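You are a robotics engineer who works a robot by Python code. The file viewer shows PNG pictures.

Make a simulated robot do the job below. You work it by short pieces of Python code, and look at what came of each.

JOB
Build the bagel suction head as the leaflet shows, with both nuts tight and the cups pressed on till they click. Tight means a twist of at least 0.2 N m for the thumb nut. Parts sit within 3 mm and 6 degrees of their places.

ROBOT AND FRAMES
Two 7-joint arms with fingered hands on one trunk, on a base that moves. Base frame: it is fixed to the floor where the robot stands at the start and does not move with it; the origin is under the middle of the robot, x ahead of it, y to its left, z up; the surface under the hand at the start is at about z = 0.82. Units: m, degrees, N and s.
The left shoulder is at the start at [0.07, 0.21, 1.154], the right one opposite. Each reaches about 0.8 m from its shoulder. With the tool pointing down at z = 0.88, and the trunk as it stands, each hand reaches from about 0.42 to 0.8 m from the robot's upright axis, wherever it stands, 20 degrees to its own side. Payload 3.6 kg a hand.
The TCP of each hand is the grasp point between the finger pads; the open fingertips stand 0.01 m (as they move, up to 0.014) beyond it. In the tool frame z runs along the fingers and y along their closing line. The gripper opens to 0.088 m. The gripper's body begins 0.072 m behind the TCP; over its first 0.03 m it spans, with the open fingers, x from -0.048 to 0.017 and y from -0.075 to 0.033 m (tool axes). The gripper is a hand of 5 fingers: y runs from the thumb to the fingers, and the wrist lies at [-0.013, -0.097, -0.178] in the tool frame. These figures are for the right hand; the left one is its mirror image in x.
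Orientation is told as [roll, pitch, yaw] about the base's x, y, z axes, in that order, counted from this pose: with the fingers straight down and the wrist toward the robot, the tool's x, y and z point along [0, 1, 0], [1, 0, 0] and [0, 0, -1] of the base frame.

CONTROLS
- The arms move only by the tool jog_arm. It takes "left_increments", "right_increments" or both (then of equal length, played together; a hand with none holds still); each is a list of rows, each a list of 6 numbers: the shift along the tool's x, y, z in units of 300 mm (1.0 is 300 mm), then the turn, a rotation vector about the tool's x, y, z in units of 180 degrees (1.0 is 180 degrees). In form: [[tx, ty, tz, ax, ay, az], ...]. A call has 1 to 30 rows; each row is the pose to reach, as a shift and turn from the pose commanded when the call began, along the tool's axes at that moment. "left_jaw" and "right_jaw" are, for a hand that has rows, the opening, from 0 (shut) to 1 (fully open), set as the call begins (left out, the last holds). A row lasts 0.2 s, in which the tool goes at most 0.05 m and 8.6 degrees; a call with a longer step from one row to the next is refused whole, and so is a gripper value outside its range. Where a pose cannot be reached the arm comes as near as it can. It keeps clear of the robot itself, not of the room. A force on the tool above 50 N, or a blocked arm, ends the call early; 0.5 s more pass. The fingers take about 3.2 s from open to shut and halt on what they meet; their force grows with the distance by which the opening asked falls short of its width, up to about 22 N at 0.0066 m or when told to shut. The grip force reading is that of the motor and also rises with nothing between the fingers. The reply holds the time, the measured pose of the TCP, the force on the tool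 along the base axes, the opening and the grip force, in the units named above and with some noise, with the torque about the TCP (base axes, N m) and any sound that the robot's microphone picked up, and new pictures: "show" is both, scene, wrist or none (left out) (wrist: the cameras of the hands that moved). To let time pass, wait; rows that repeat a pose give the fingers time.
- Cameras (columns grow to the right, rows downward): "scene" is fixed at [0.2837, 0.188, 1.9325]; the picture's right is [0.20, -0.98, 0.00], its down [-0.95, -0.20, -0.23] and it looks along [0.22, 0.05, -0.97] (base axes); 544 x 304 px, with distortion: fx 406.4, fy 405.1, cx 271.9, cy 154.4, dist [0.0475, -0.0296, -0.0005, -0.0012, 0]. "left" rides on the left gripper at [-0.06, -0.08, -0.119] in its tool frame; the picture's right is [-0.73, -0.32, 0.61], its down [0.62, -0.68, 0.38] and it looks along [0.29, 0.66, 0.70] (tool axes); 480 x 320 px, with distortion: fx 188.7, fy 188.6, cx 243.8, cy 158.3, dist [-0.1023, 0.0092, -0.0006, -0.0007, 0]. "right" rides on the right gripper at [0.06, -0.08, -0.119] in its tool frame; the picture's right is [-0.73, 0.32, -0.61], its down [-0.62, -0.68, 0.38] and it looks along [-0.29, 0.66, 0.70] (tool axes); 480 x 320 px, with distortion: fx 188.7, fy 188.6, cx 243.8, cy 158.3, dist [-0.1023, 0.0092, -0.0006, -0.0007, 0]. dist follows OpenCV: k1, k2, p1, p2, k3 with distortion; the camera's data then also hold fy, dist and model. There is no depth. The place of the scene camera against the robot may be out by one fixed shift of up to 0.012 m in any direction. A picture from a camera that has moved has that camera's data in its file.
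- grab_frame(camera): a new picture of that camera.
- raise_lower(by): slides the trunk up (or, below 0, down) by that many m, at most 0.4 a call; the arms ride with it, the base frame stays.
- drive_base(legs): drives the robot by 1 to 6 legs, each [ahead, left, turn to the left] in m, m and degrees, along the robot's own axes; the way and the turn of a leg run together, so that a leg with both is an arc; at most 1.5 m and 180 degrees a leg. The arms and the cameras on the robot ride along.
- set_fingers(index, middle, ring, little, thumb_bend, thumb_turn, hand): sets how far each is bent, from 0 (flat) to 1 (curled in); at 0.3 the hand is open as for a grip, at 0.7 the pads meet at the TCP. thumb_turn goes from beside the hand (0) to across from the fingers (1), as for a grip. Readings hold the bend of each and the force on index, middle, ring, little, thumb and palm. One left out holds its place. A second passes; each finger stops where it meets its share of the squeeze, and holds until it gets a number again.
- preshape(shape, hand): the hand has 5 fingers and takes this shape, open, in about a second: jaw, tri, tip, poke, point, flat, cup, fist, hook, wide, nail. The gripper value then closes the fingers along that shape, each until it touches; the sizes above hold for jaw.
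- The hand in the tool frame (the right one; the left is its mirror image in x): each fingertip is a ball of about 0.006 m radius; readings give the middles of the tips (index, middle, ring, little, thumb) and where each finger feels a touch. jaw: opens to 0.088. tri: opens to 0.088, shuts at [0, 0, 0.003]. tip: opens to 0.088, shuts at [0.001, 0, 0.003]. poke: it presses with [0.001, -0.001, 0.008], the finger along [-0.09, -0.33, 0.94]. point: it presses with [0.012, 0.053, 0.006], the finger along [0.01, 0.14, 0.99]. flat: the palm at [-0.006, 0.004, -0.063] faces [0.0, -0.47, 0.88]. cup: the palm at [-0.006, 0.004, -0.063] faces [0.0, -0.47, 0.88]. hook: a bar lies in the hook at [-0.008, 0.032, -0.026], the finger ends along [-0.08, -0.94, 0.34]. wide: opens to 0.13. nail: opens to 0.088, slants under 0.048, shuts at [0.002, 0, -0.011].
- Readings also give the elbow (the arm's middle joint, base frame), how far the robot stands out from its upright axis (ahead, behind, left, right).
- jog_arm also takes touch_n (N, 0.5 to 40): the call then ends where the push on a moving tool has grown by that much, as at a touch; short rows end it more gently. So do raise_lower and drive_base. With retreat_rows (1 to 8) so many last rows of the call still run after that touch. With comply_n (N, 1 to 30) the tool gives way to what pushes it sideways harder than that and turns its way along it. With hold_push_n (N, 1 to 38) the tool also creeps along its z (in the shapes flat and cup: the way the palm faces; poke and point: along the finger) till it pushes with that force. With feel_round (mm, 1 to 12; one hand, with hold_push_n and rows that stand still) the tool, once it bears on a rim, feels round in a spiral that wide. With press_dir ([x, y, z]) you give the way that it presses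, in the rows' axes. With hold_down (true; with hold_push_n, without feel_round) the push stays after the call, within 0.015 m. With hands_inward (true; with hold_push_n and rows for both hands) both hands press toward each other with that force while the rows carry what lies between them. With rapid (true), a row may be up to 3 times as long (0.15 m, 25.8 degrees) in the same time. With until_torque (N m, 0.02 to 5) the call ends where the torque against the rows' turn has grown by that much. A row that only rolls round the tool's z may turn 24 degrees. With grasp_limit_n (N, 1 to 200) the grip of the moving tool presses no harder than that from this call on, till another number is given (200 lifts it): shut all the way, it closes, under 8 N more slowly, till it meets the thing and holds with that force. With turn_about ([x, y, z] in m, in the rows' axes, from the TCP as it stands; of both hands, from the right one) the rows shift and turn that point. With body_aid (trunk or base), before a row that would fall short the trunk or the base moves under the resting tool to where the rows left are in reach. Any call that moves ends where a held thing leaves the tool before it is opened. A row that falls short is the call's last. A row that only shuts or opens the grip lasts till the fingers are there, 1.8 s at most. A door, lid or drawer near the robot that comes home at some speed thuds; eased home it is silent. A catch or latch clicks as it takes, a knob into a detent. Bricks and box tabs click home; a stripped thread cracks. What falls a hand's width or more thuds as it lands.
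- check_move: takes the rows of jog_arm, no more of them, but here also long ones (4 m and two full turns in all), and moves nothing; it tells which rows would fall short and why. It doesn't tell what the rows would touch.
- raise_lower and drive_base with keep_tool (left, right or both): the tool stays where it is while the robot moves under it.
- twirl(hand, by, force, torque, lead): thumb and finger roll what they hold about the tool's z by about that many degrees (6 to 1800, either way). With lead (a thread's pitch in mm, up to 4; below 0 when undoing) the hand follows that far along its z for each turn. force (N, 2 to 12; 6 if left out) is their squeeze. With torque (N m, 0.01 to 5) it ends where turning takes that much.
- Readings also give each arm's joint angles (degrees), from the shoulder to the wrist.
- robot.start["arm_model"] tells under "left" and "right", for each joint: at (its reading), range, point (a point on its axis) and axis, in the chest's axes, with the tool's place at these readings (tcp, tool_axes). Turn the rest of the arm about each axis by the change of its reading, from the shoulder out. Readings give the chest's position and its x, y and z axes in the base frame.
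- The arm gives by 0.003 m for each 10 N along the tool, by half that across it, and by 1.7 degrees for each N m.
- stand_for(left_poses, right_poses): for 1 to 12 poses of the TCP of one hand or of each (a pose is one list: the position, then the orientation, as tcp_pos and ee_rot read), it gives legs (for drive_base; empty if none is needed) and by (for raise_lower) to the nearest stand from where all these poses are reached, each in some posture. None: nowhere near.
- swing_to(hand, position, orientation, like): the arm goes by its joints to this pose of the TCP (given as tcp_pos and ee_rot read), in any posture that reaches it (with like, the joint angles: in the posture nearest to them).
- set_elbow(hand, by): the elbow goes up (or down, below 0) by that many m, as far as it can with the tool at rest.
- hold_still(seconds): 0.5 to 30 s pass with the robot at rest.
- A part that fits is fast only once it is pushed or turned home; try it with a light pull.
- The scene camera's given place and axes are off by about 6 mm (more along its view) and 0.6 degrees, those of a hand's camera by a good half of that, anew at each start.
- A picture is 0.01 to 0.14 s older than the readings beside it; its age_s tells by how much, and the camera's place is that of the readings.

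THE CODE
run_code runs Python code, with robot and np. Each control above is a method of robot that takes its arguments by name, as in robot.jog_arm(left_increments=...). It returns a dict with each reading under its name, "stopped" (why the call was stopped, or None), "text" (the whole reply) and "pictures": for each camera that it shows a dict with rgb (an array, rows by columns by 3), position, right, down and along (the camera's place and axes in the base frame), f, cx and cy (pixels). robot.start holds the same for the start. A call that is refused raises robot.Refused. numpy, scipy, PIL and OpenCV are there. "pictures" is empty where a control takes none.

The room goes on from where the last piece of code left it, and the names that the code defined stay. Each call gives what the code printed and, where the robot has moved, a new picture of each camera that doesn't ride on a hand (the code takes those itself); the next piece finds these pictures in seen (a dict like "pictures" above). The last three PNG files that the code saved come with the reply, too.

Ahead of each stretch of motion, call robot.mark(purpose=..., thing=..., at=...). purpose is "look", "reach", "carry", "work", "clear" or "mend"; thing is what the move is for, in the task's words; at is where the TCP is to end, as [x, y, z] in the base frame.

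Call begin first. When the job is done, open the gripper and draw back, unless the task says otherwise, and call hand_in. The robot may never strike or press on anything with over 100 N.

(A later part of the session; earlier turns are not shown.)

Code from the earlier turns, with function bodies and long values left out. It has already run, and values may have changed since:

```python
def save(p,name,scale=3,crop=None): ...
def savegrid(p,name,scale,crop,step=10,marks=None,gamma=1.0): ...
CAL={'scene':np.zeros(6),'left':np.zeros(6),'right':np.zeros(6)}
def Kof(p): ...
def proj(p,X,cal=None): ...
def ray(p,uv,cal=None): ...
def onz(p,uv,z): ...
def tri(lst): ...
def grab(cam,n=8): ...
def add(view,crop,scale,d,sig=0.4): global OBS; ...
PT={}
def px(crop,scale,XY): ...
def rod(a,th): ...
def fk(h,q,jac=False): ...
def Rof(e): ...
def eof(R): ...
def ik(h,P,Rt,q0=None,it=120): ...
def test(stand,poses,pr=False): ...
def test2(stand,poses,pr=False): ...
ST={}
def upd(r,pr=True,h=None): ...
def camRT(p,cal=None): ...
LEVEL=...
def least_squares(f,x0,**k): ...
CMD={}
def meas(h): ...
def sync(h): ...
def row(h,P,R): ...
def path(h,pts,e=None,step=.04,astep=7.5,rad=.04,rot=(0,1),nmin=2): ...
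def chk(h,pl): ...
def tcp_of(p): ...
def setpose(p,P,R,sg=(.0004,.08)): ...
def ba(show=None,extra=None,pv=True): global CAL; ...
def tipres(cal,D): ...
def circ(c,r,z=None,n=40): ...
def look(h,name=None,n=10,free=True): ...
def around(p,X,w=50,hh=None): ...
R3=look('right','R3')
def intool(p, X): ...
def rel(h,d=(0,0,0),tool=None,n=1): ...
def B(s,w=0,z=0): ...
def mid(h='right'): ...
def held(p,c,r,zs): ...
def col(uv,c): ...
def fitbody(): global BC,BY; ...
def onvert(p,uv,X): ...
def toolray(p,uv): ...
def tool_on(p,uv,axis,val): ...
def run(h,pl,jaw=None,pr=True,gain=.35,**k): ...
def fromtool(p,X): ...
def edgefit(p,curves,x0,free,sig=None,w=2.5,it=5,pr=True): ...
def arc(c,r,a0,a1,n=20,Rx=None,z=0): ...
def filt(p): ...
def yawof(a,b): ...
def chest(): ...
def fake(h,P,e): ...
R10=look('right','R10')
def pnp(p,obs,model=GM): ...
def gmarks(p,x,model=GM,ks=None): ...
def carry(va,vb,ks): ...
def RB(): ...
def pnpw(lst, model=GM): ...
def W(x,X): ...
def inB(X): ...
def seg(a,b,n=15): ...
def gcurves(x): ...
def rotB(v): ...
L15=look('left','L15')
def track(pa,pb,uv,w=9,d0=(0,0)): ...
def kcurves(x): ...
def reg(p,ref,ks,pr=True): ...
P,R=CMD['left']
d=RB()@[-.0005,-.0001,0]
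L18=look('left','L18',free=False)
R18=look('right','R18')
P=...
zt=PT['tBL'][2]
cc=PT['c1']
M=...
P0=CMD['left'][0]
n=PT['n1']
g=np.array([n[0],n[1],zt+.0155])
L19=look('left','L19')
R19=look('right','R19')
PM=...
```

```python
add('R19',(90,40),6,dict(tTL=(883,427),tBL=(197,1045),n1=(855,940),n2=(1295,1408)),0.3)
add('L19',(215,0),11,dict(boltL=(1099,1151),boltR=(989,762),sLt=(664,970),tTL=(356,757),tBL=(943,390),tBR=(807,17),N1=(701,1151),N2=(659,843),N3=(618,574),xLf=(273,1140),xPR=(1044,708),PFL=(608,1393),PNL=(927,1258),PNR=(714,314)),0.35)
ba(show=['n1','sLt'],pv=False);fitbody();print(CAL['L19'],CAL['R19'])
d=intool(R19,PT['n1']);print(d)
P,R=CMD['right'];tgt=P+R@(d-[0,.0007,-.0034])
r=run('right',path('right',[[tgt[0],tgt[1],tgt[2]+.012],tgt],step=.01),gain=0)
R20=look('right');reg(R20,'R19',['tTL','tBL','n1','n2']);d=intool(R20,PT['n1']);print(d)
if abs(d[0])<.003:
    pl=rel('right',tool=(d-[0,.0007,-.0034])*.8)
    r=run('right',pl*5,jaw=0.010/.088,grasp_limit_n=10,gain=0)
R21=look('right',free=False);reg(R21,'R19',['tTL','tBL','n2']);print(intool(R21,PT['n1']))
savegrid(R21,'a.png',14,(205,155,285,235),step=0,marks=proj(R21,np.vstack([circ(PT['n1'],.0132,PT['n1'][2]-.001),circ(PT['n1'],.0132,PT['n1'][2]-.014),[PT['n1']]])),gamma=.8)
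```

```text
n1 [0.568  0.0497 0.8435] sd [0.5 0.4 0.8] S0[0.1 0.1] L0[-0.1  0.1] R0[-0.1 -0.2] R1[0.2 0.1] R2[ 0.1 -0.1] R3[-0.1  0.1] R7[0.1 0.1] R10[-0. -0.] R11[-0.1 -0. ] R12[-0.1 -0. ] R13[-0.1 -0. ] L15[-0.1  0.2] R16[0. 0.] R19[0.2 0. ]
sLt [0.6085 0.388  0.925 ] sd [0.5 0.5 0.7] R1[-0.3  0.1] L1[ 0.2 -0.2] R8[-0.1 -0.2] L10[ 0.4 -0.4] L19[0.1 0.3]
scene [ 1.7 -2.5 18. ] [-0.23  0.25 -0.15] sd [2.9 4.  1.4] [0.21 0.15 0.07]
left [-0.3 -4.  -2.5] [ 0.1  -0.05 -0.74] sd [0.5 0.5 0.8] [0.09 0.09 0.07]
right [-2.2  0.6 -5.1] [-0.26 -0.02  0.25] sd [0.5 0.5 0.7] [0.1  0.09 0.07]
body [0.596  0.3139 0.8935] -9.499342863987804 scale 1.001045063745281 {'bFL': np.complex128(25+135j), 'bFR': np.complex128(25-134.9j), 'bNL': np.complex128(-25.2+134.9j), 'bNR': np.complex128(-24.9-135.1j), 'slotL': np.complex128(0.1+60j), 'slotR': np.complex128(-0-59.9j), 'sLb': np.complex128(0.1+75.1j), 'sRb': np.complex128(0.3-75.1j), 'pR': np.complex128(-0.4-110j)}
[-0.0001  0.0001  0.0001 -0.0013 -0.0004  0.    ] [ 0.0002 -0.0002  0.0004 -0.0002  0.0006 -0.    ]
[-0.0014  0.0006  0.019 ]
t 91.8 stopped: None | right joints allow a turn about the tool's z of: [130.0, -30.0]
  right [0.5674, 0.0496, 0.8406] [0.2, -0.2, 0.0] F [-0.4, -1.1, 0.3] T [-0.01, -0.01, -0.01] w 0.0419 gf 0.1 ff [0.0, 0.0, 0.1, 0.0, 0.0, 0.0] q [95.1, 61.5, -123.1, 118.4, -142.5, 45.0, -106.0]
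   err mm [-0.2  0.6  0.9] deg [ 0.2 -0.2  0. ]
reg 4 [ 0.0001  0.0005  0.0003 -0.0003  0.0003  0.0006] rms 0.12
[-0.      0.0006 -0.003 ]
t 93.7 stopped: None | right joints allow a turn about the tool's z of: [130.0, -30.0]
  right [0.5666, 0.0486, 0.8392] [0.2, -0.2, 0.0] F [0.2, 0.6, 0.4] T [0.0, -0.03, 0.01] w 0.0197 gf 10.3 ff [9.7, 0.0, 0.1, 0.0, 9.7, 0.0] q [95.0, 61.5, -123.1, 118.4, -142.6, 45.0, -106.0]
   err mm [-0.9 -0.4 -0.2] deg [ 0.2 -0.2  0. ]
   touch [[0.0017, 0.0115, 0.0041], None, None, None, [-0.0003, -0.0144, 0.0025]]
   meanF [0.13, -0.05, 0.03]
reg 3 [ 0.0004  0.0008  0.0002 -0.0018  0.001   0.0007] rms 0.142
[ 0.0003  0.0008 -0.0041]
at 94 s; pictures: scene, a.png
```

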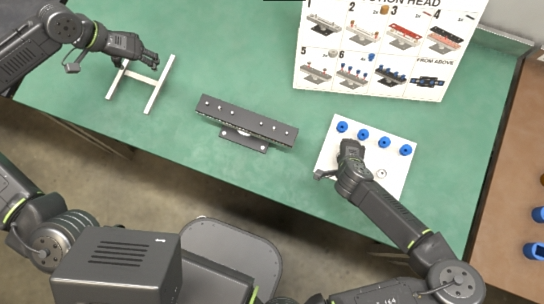

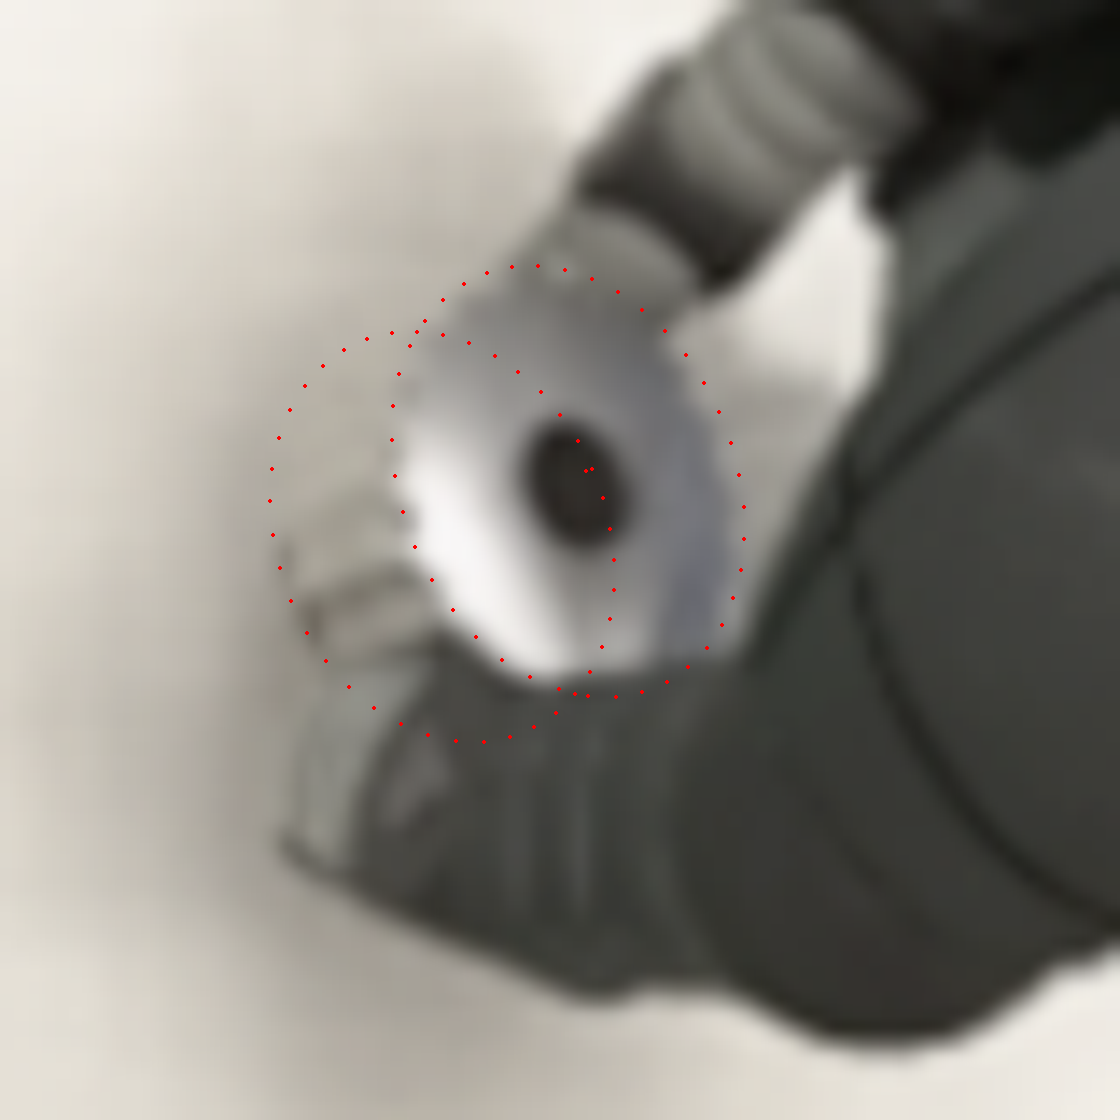

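```python
def blob(p,uv,w=7,dark=True):
    g=p['rgbf'].mean(2);uv=np.array(uv,float)
    for _ in range(4):
        x0,y0=np.round(uv).astype(int);Y,X=np.mgrid[y0-w:y0+w+1,x0-w:x0+w+1];a=g[Y,X]*(1 if dark else -1)
        m=(X-uv[0])**2+(Y-uv[1])**2<=w*w
        lo=a[m].min();th=lo+.5*(np.percentile(a[m],60)-lo);Wt=np.clip(th-a,0,.6*(th-lo))*m
        uv=np.array([(Wt*X).sum(),(Wt*Y).sum()])/Wt.sum()
    return uv
u=blob(R21,px((205,155),14,(577,483)));nt=tool_on(R21,u,2,-.0038);print(u,nt)
Rn=Rof([0,0,8]);g=PT['sLt']+[0,0,.019]-Rn@np.r_[nt[:2],0]
robot.mark(purpose='carry',thing='thumb nut',at=list(g-[0,0,.007]))
P0=CMD['right'][0]
pl=path('right',[[P0[0],P0[1],.90],[.575,.13,.968],[g[0],g[1],.968],g],Rn,rot=(.15,.8),rad=.035)
r=run('right',pl+[pl[-1]]*2)
R22=look('right','R22');R22['sg']=(.001,.15);L20=look('left','L20');L20['sg']=(.001,.15)
print(blob(R22,u))
savegrid(R22,'a.png',8,(140,110,320,320),step=0,marks=proj(R22,PM),gamma=.7)
savegrid(L20,'b.png',14,(235,40,335,140),step=0,marks=proj(L20,PM),gamma=.8)
```

```text
[245.7371 189.3571] [ 0.0003 -0.0003 -0.0038]
t 98.3 stopped: None | right joints allow a turn about the tool's z of: [60.0, -50.0]
  right [0.6084, 0.3858, 0.9454] [0.1, 0.0, 8.0] F [0.1, 0.2, -0.9] T [-0.03, 0.03, 0.02] w 0.0192 gf 10.1 ff [9.7, 0.1, 0.0, 0.0, 9.8, 0.1] q [102.2, 6.1, -107.0, 102.7, -120.6, 67.4, -90.0]
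   err mm [-0.5 -2.   1.4] deg [0.1  0.01 0.  ]
   touch [[-0.0002, 0.0116, 0.0033], None, None, None, [0.0008, -0.0153, 0.0035]]
   meanF [0.17, -0.05, -0.66]
[246.0239 189.6791]
at 98 s; pictures: scene, a.png, b.png
```

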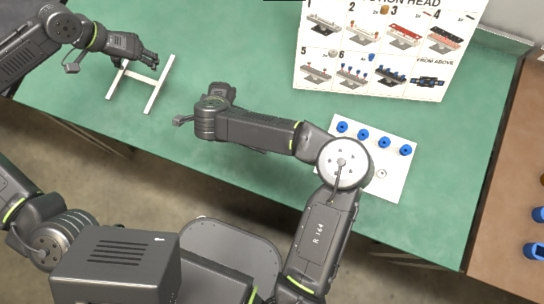

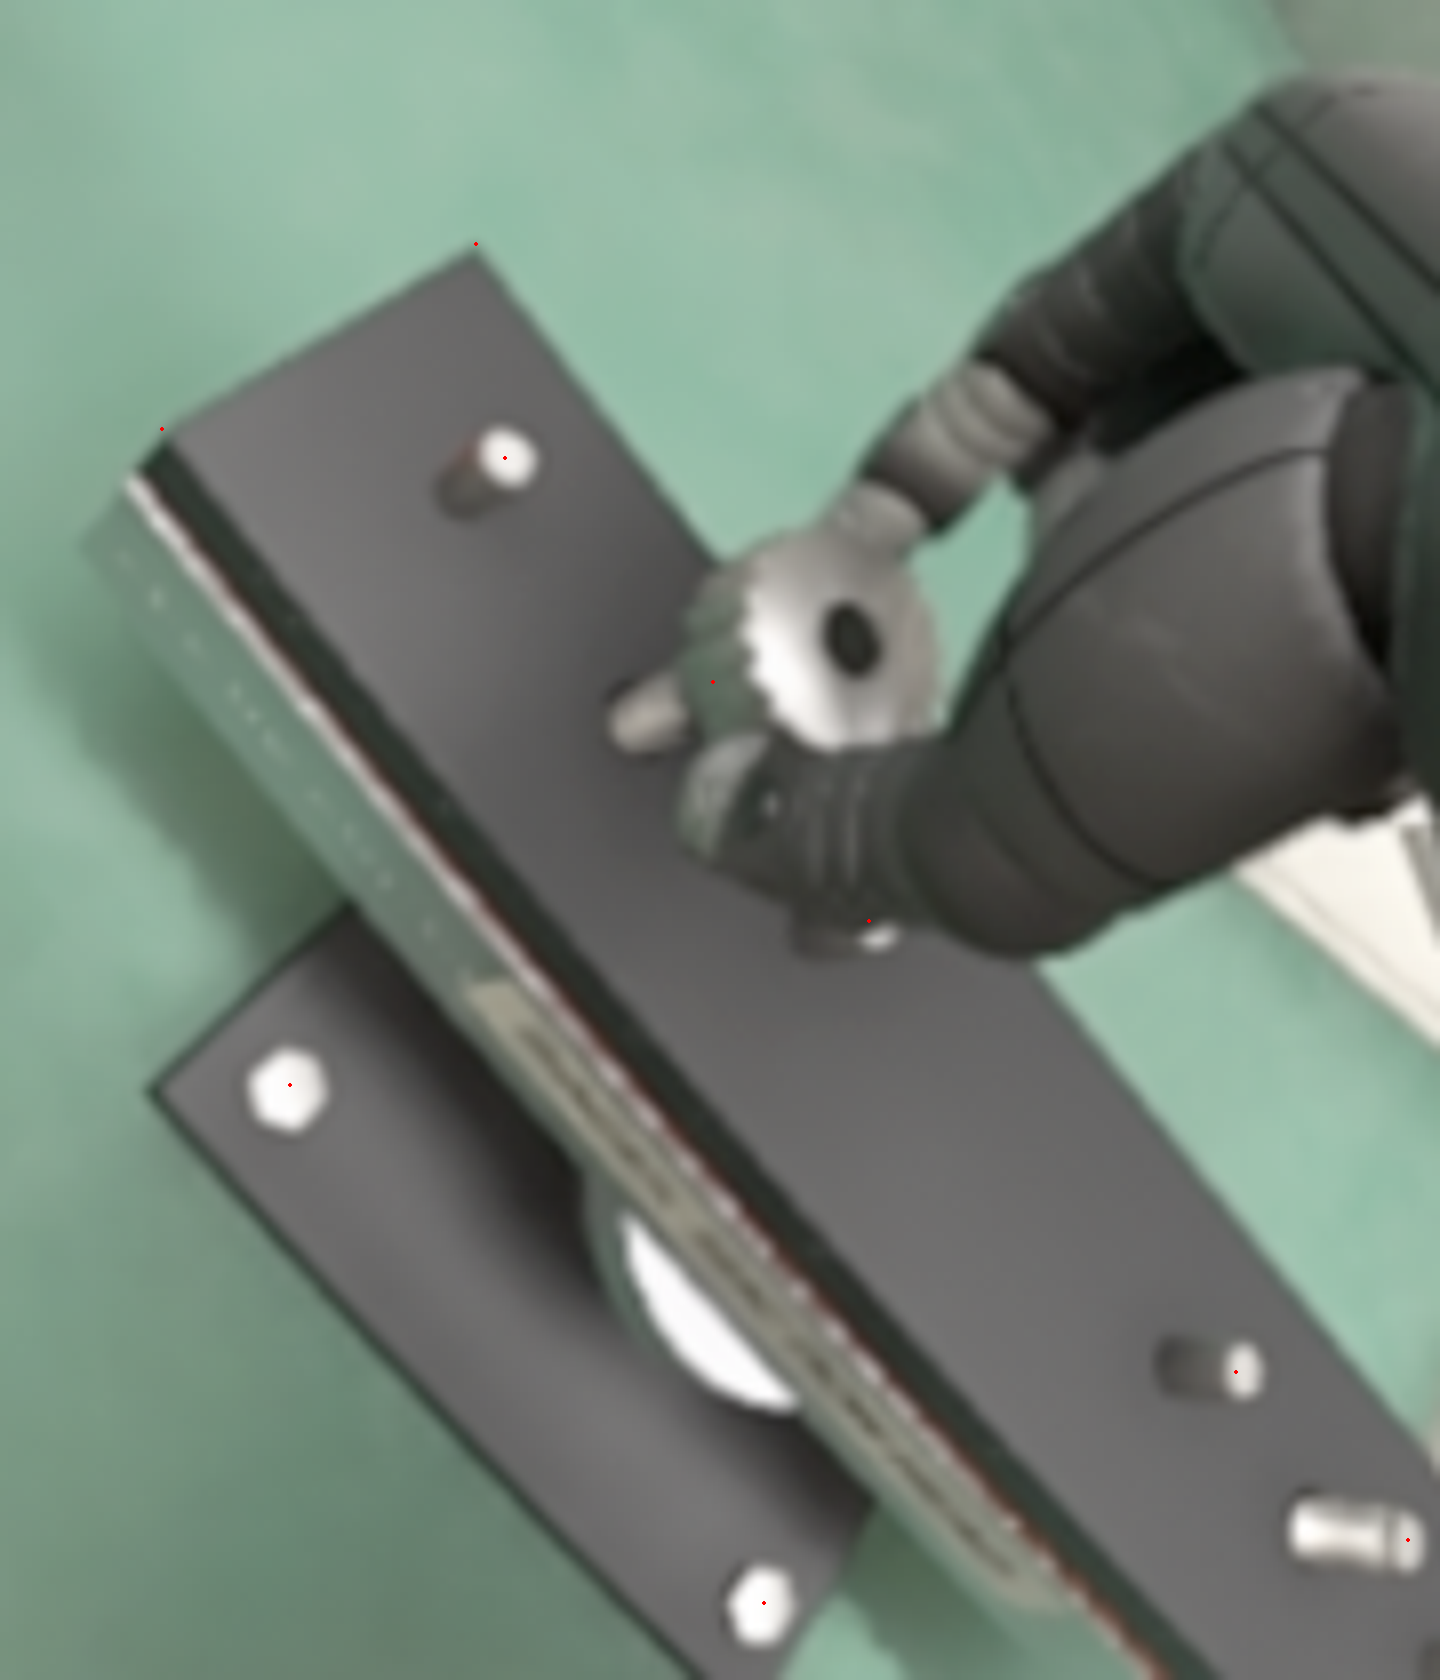

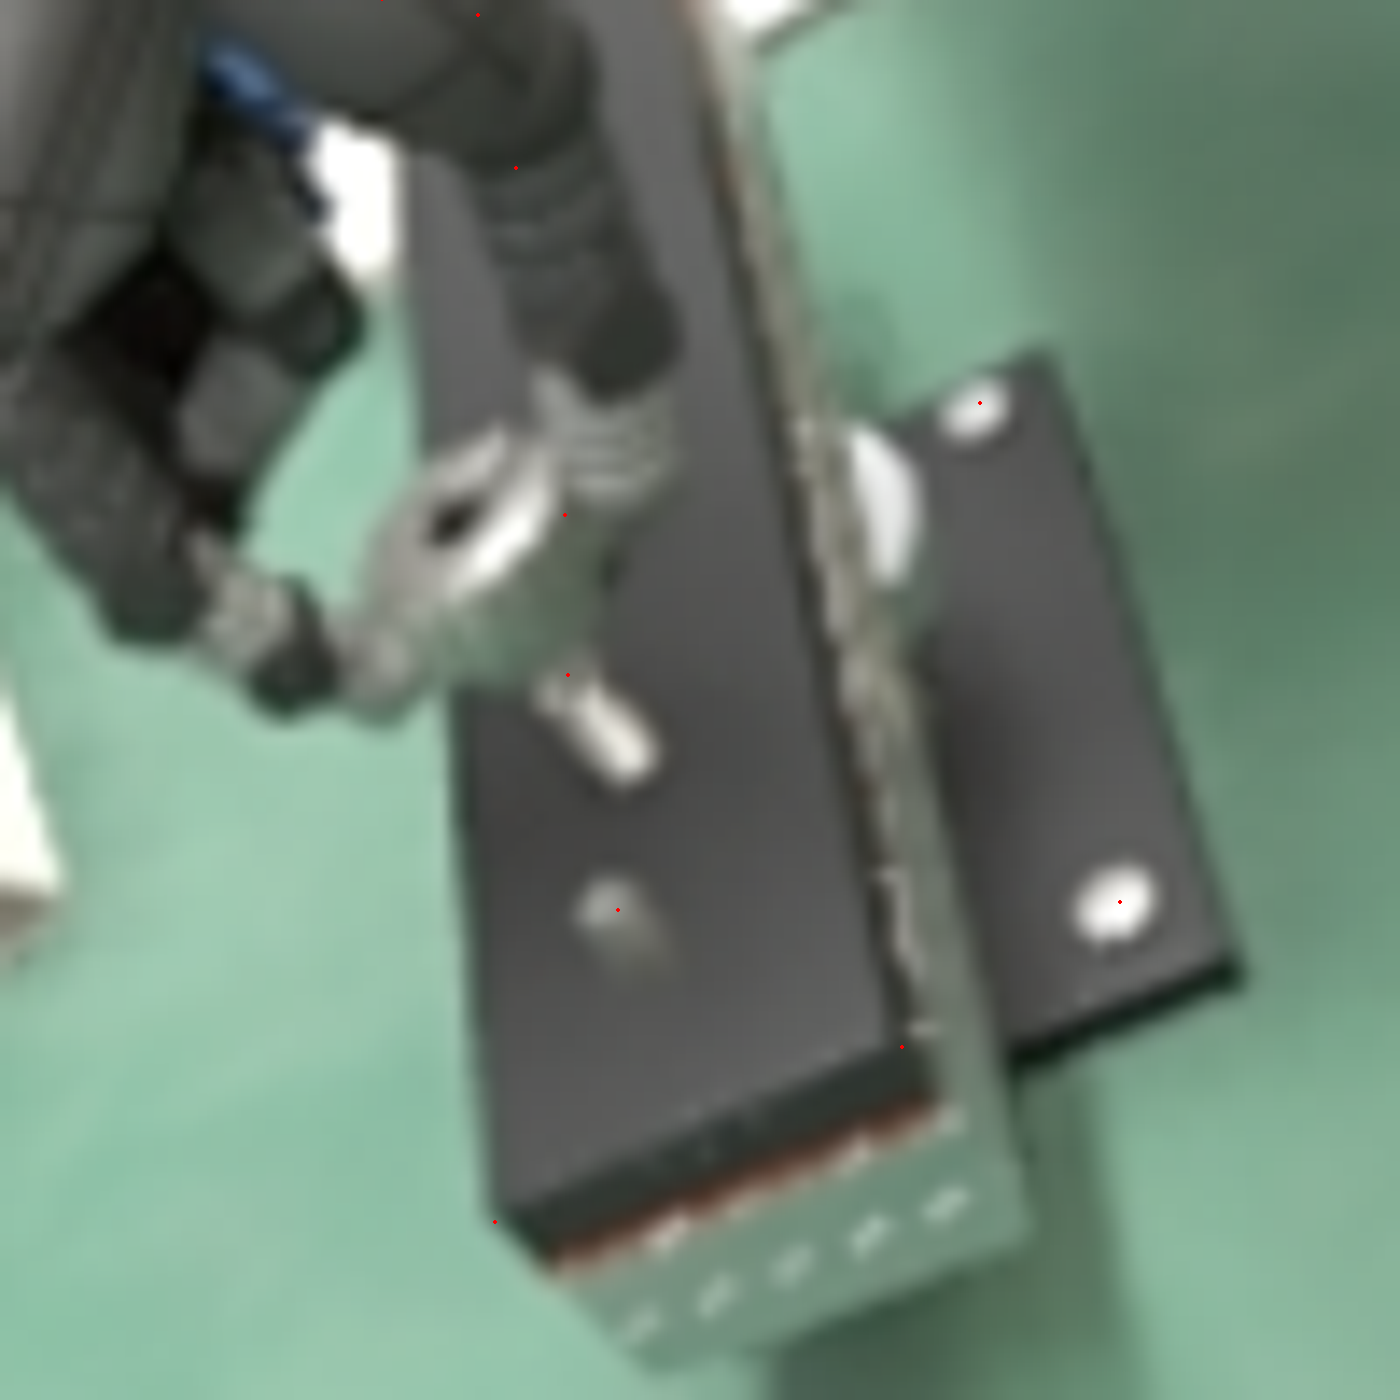

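```python
add('R22',(140,110),8,dict(PFL=(473,247),PNL=(168,433),N1=(508,458),N3=(1243,1370),sRt=(1410,1542),boltL=(288,1090),boltR=(761,1606),nh=(852,641)),0.3)
add('L20',(235,40),14,dict(nh=(455,520),sLt=(561,677)),0.3)
carry('L19','L20',['boltL','boltR','xLf','xPR','PFL','PNL','tBL','N1'])
LEVEL+=[['N1','N2','N3','N4'],['PFL','PNL','PNR','PFR']]
ba(show=['nh','sLt','N','P'],pv=False);fitbody();print(CAL['R22'],CAL['L20'])
print('nut',intool(R22,PT['nh']),tool_on(R22,blob(R22,u),2,-.0038),'stud',intool(R22,PT['sLt']))
print({k:(inB(PT[k])*1000).round(1) for k in PT if k[0] in 'NP' or k in('sLt','sRt','nh')})
```

```text
boltL [-0.11  0.02] 0.24; boltR [-0.18 -0.01] 0.46; tBL [-0.09 -0.04] 0.22; N1 [-0.23  0.04] 0.63; xLf [-0.15 -0.05] 0.07; xPR [-0.24  0.19] 0.77; PFL [-0.26 -0.36] 0.14; PNL [-0.25 -0.42] 0.47; N1 [0.614  0.4223 0.9213] sd [0.7 0.6 1. ] L19[0.  0.1] R22[0. 0.]
N3 [0.59   0.275  0.9213] sd [0.6 1.1 1. ] L19[ 0.1 -0.2] R22[ 0.  -0.1]
PFL [0.6416 0.4427 0.9094] sd [0.6 0.6 0.9] L19[0.2 0.1] R22[0.1 0. ] L20[0.1 0.2]
PNL [0.5935 0.4503 0.9093] sd [0.6 0.6 1. ] L19[-0.4 -0.2] R22[-0.1  0. ]
nh [0.6077 0.3867 0.9502] sd [0.7 0.7 1. ] R22[ 0. -0.] L20[0.1 0. ]
sLt [0.6086 0.388  0.925 ] sd [0.5 0.5 0.7] R1[-0.3  0.1] L1[ 0.2 -0.2] R8[-0.1 -0.2] L10[ 0.3 -0.4] L19[0.1 0.3] L20[ 0.1 -0. ]
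scene [ 1.5 -2.5 18. ] [-0.23  0.26 -0.15] sd [2.9 4.  1.4] [0.21 0.14 0.07]
left [-0.3 -4.  -2.5] [ 0.12 -0.06 -0.76] sd [0.5 0.5 0.7] [0.08 0.09 0.07]
right [-2.2  0.6 -5. ] [-0.26 -0.01  0.26] sd [0.5 0.5 0.7] [0.09 0.09 0.07]
body [0.5961 0.3139 0.8935] -9.498198569990208 scale 1.0009020196281377 {'bFL': np.complex128(25+135j), 'bFR': np.complex128(25-134.9j), 'bNL': np.complex128(-25.2+134.9j), 'bNR': np.complex128(-24.9-135.1j), 'slotL': np.complex128(0.1+60j), 'slotR': np.complex128(-0-59.9j), 'sLb': np.complex128(0.2+75.1j), 'sRb': np.complex128(0.3-75.1j), 'pR': np.complex128(-0.5-110j)}
[ 0.0004 -0.0001  0.0002  0.0003 -0.0012 -0.0005] [-0.0007  0.0003 -0.0003 -0.0022  0.0003  0.0006]
nut [ 0.0006 -0.0012 -0.0051] [-0.0001 -0.0003 -0.0038] stud [ 0.0017 -0.0001  0.0201]
{'sLt': array([ 75.1,   0.2, -31.6]), 'sRt': array([-75.2,   0.3, -31.6]), 'N1': array([109.8,  -0.2, -27.9]), 'N3': array([-39.3,   0.4, -27.8]), 'PFL': array([134.6,  23.7, -15.9]), 'PNL': array([134.1, -25.1, -15.9]), 'nh': array([ 73.7,  -0.6, -56.7])}
at 98 s; pictures: none, as the robot has not moved
```

```python
P,R=CMD['right'];d=R@[.0011,.0007,0]
r=run('right',[(P+d+[0,0,-z],R) for z in(.002,.004,.006,.008,.010,.012)],touch_n=3,gain=0)
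RK=['PFL','PNL','N1','N3','sRt','boltL','boltR'];LK=['boltL','xLf','PFL','tBL','boltR','xPR']
def nutlook(ref,stud,lc=(245,55,305,115),RK=RK):
    p=look('right',free=False);reg(p,ref,RK);q=look('left');reg(q,'L19',LK)
    u_=blob(p,u);print('hole px',u_,'stud',intool(p,PT[stud]),'hole on stud axis',(onvert(p,[u_],PT[stud])[0]-PT[stud])*1000)
    ax=[PT[stud]+[0,0,z] for z in(0,.005,.01,.015,.019)]
    savegrid(p,'a.png',12,(195,150,285,240),step=0,marks=proj(p,ax),gamma=.7)
    savegrid(q,'b.png',16,lc,step=0,marks=proj(q,ax),gamma=.8)
    return p,q
p,q=nutlook('R22','sLt')
```

```text
t 100.0 stopped: None | right joints allow a turn about the tool's z of: [60.0, -50.0]
  right [0.6093, 0.3878, 0.9347] [0.1, 0.0, 8.0] F [-1.4, -0.2, -1.1] T [-0.03, 0.02, 0.0] w 0.0192 gf 9.8 ff [9.1, 0.1, 0.0, 0.0, 10.2, 0.0] q [101.0, 5.5, -107.8, 101.9, -121.9, 66.9, -89.4]
   err mm [ 0.  -0.5  2.2] deg [0.1  0.01 0.  ]
   touch [[0.0002, 0.0105, 0.0023], None, None, None, [0.0, -0.0146, 0.0029]]
reg 6 [ 0.0009  0.0003 -0.0003 -0.0013  0.001  -0.0015] rms 0.124
reg 4 [-0.0003 -0.0001 -0.0002 -0.0012  0.0009  0.    ] rms 0.094
hole px [245.782  189.5984] stud [ 0.0002 -0.0016  0.0095] hole on stud axis [ 0.2839  0.5176 14.3635]
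at 100 s; pictures: scene, a.png, b.png
```

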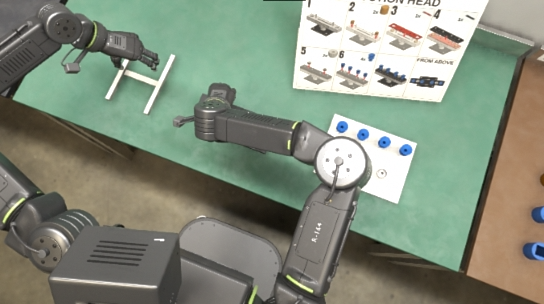

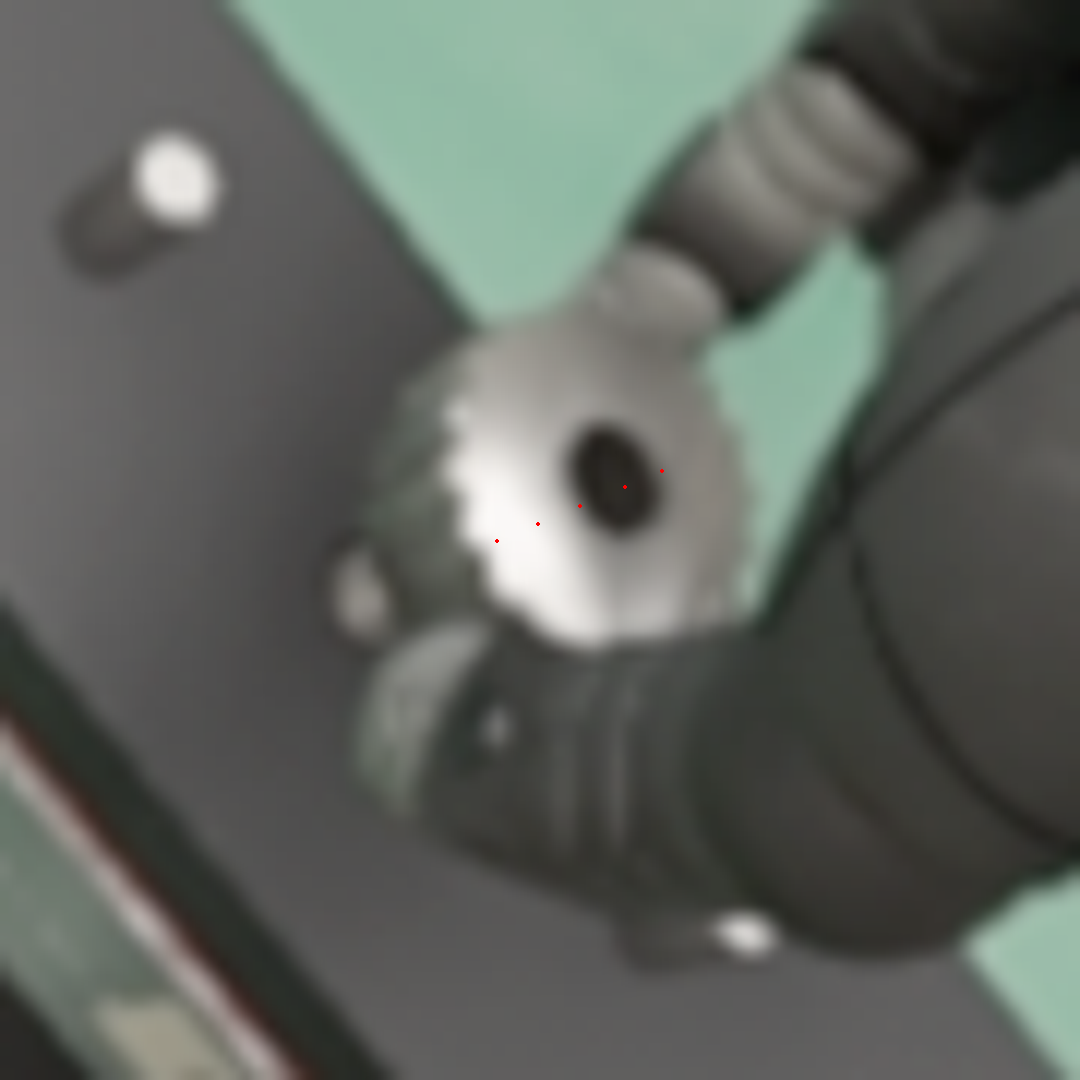

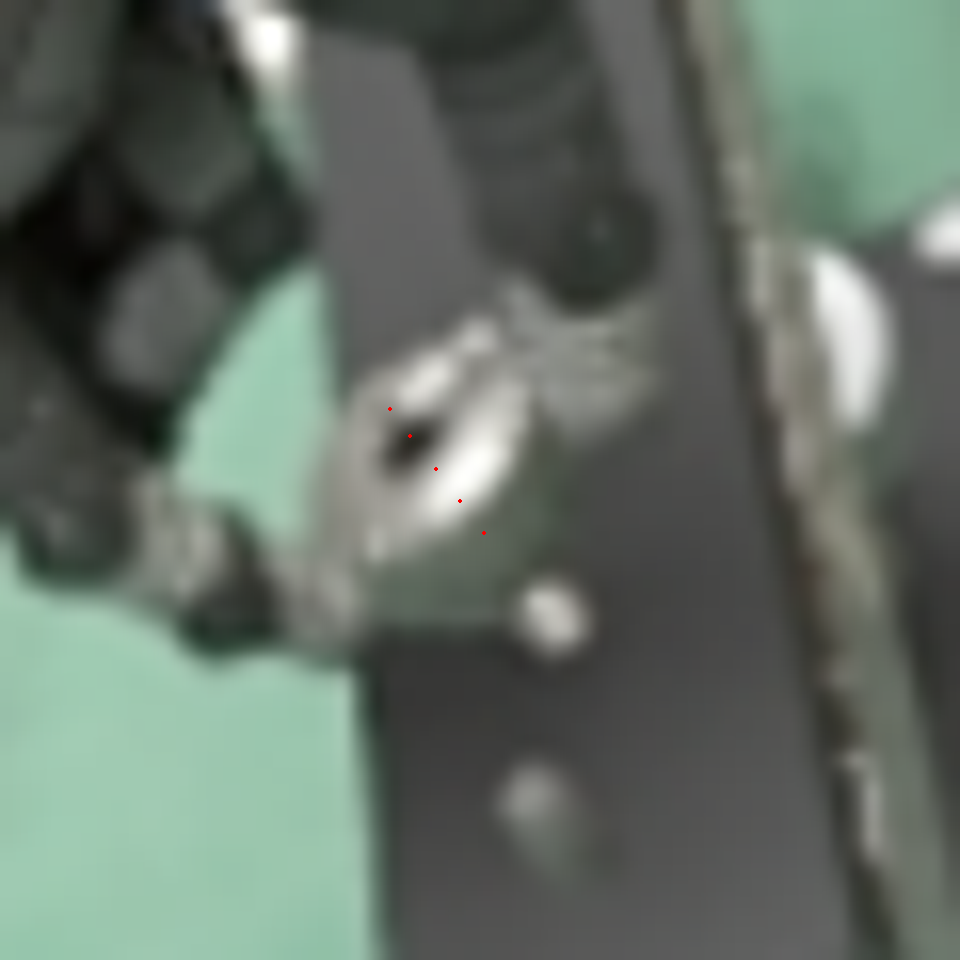

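```python
P,R=CMD['right'];d=R@[0,-.0006,0]
Z0=ST['right_tcp_pos'][2]
r=run('right',[(P+d+[0,0,-z],R) for z in np.arange(.0015,.0125,.0015)],touch_n=3,gain=0)
p,q=nutlook('R22','sLt')
```

```text
t 101.9 stopped: stopped in row 7 (right hand): the force on the tool changed by as much as was asked; the commanded pose now lies on the row's line, as far along as the tool got | right joints allow a turn about the tool's z of: [60.0, -50.0] ; stopped in row 7 (right hand): the force on the tool changed by as much as was asked; the commanded pose now lies on the row's line, as far along as the tool got
  right [0.6071, 0.3874, 0.9278] [0.1, -0.1, 8.1] F [-0.9, 0.4, 0.1] T [0.0, -0.04, 0.02] w 0.0192 gf 10.0 ff [8.8, 0.0, 0.1, 0.0, 10.3, 0.1] q [100.3, 5.5, -108.4, 102.0, -123.0, 66.5, -88.8]
   touch [[-0.0004, 0.0121, 0.0044], None, None, None, [-0.0001, -0.0154, 0.0021]]
reg 6 [ 0.0023 -0.     -0.0006 -0.0024  0.0042 -0.0026] rms 0.266
reg 4 [-0.0003 -0.     -0.0003 -0.0014  0.0008 -0.    ] rms 0.096
hole px [245.9319 189.2295] stud [ 0.0009 -0.001   0.0021] hole on stud axis [-0.0233 -0.0424  7.3215]
at 102 s; pictures: scene, a.png, b.png
```

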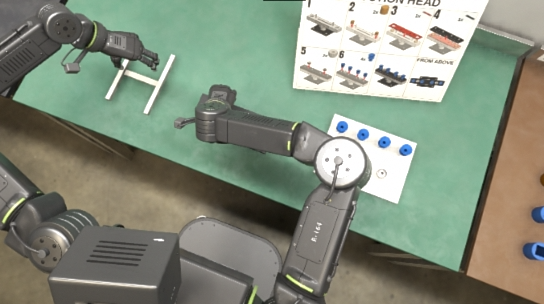

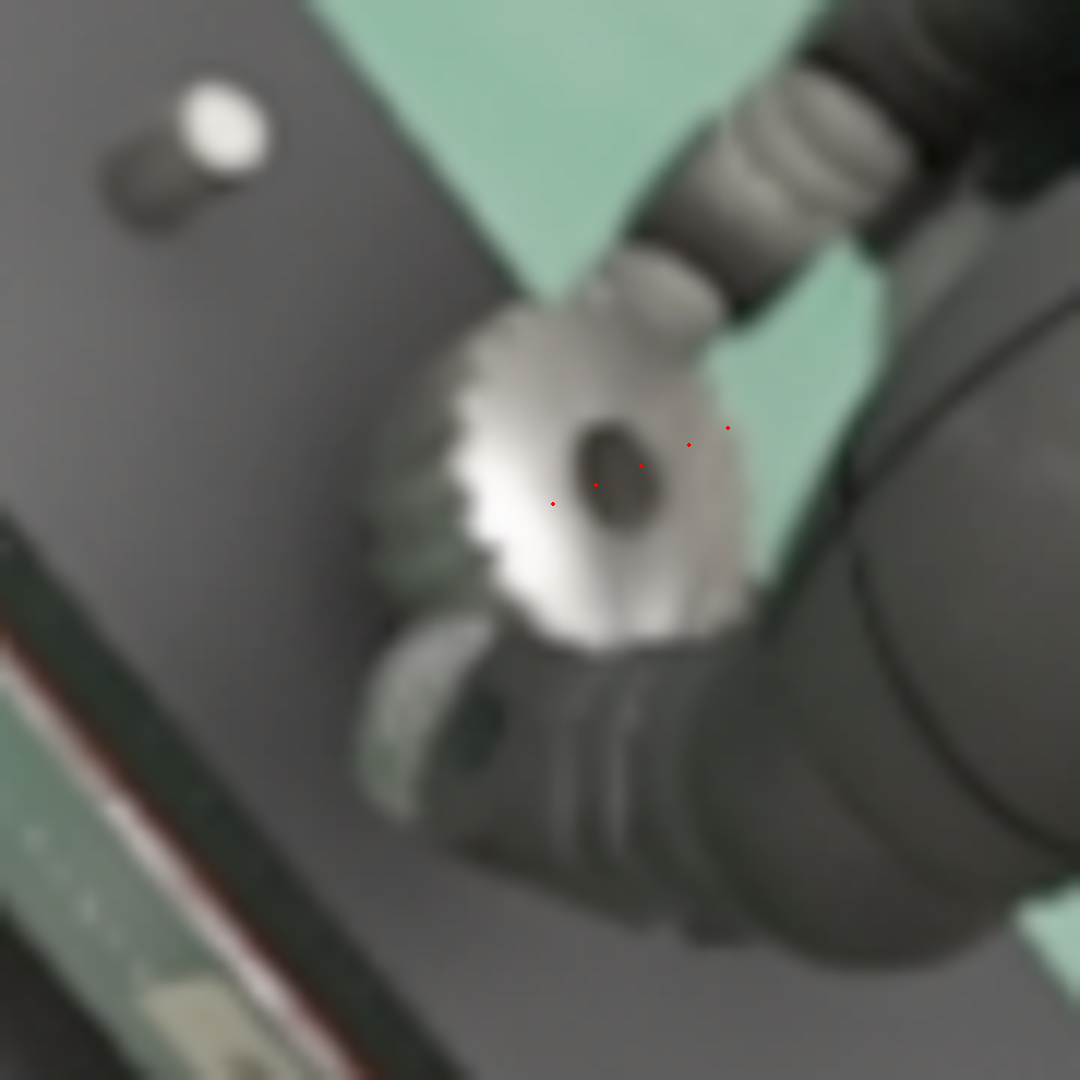

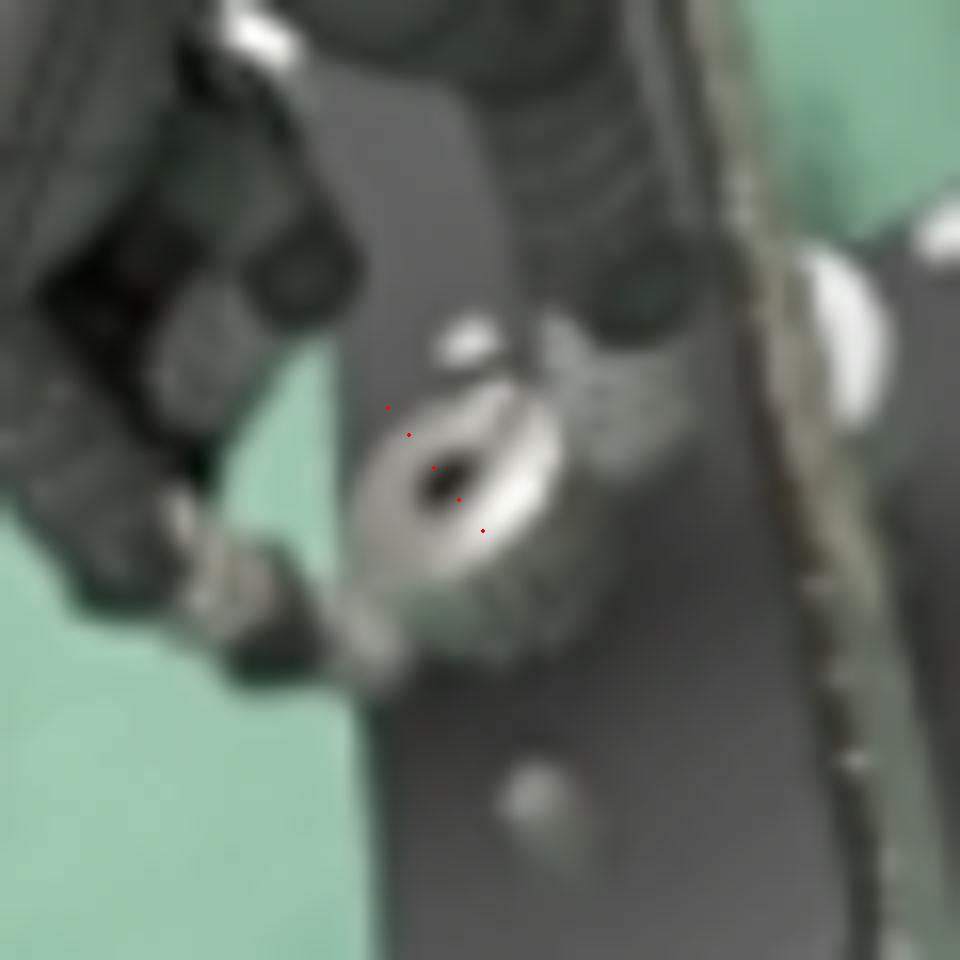

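```python
robot.mark(purpose='work',thing='thumb nut',at=list(CMD['right'][0]-[0,0,.004]))
r=upd(robot.twirl(hand='right',by=540,force=6,torque=0.28,lead=1.25),h='right');print(r['right_fingertips'])
CMD['right']=(meas('right')[0],CMD['right'][1])
p,q=nutlook('R22','sLt')
```

```text
t 132.1 stopped: None | fingers rolled: 541.0 ; strokes: 15
  right [0.6089, 0.3875, 0.9264] [0.1, 0.0, 8.1] F [0.8, -0.9, -0.6] T [-0.03, 0.02, 0.0] w 0.026 gf 0.1 ff [0.0, 0.0, 0.0, 0.0, 0.0, 0.0] q [100.0, 5.4, -108.6, 101.9, -123.2, 66.5, -88.7]
[[0.0059, 0.0176, 0.0038], [-0.0068, -0.0029, -0.0438], [-0.0213, -0.0049, -0.0496], [-0.0309, -0.0068, -0.0554], [-0.0063, -0.0216, 0.0029]]
reg 6 [ 0.0009 -0.0002 -0.0009 -0.0027  0.0037 -0.0031] rms 0.27
reg 4 [-0.0003 -0.0003 -0.0002 -0.0007  0.0012  0.0002] rms 0.06999999999999999
hole px [245.8357 188.9451] stud [ 0.0008 -0.0012  0.0003] hole on stud axis [0.1909 0.3487 5.628 ]
at 132 s; pictures: scene, a.png, b.png
```

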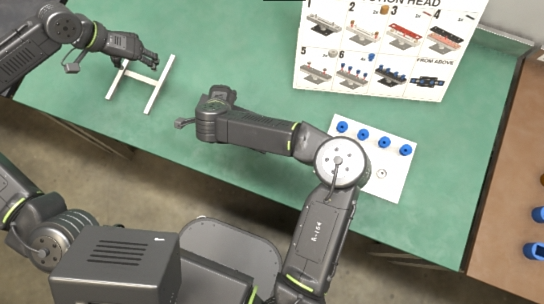

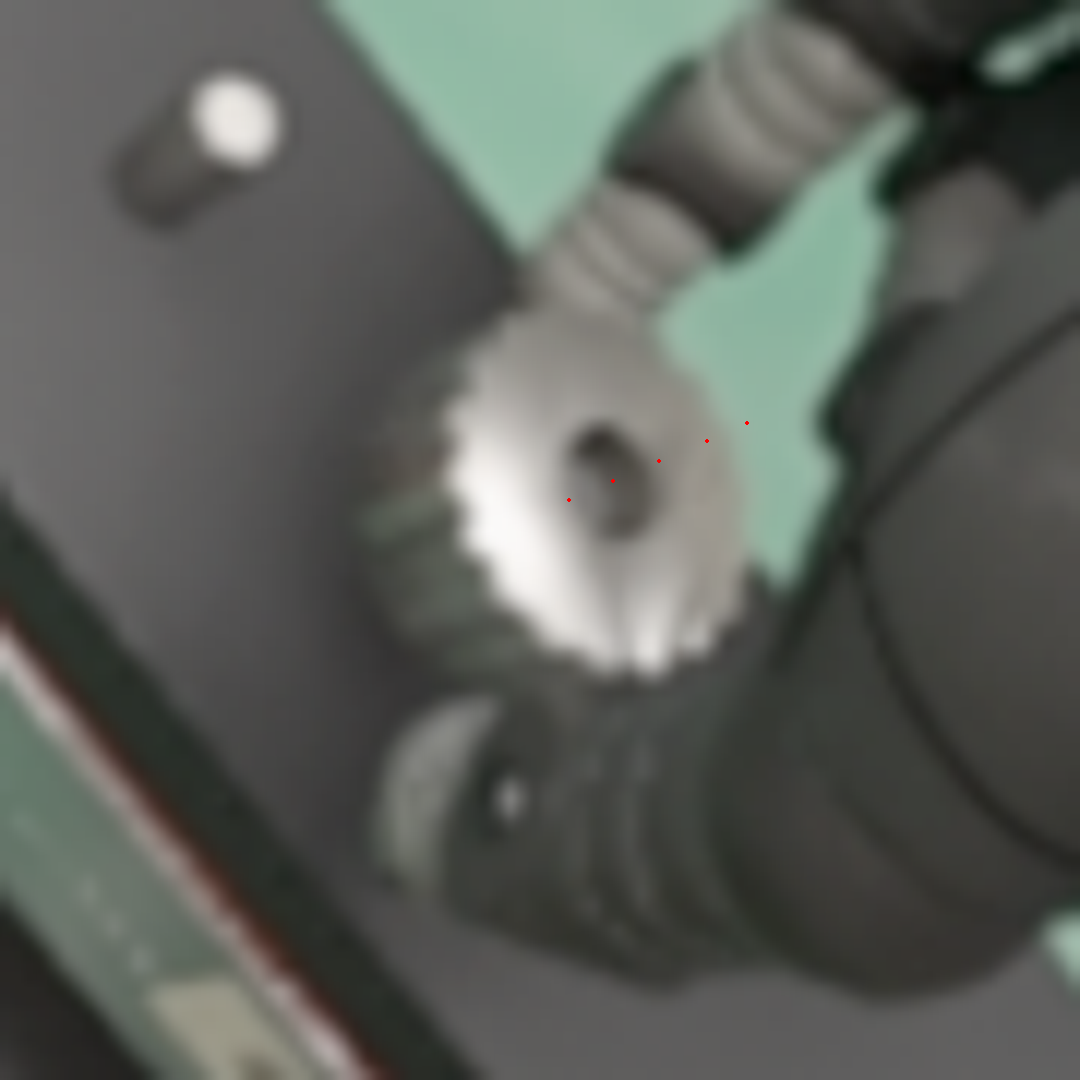

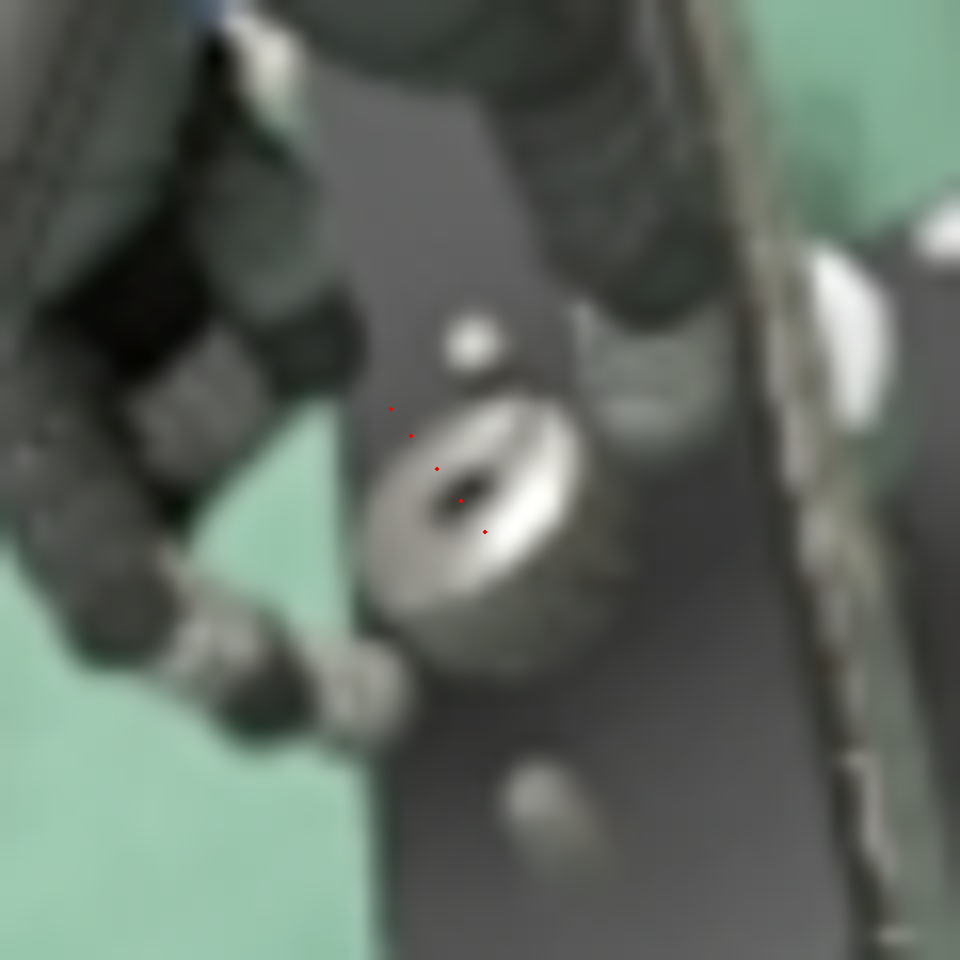

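```python
r=upd(robot.twirl(hand='right',by=1000,force=6,torque=0.28,lead=0.6),h='right');print(r['right_fingertips'])
CMD['right']=(meas('right')[0],CMD['right'][1])
p,q=nutlook('R22','sLt')
```

```text
t 206.0 stopped: None | fingers rolled: 832.0 ; strokes: 21
  right [0.6013, 0.3873, 0.9203] [0.0, 0.1, -31.5] F [-0.3, -0.3, -0.1] T [-0.01, -0.01, 0.01] w 0.0557 gf 0.0 ff [0.5, 0.0, 0.1, 0.0, 0.0, 0.0] q [107.4, -10.0, -116.1, 91.8, -105.1, 80.8, -53.6]
[[0.0002, 0.0335, 0.0022], [-0.0071, -0.0029, -0.0394], [-0.0211, -0.0055, -0.0472], [-0.0313, -0.0062, -0.0526], [0.0006, -0.0346, 0.0014]]
reg 2 [ 0.0002  0.0006 -0.0002  0.0021 -0.0004 -0.001 ] rms 0.057999999999999996
reg 4 [-0.0003 -0.0002 -0.0001 -0.0005  0.0005  0.0003] rms 0.036
hole px [239.4794 200.7949] stud [ 0.0038  0.0062 -0.005 ] hole on stud axis [-13.1202  -4.3131 -17.3453]
at 206 s; pictures: scene, a.png, b.png
```

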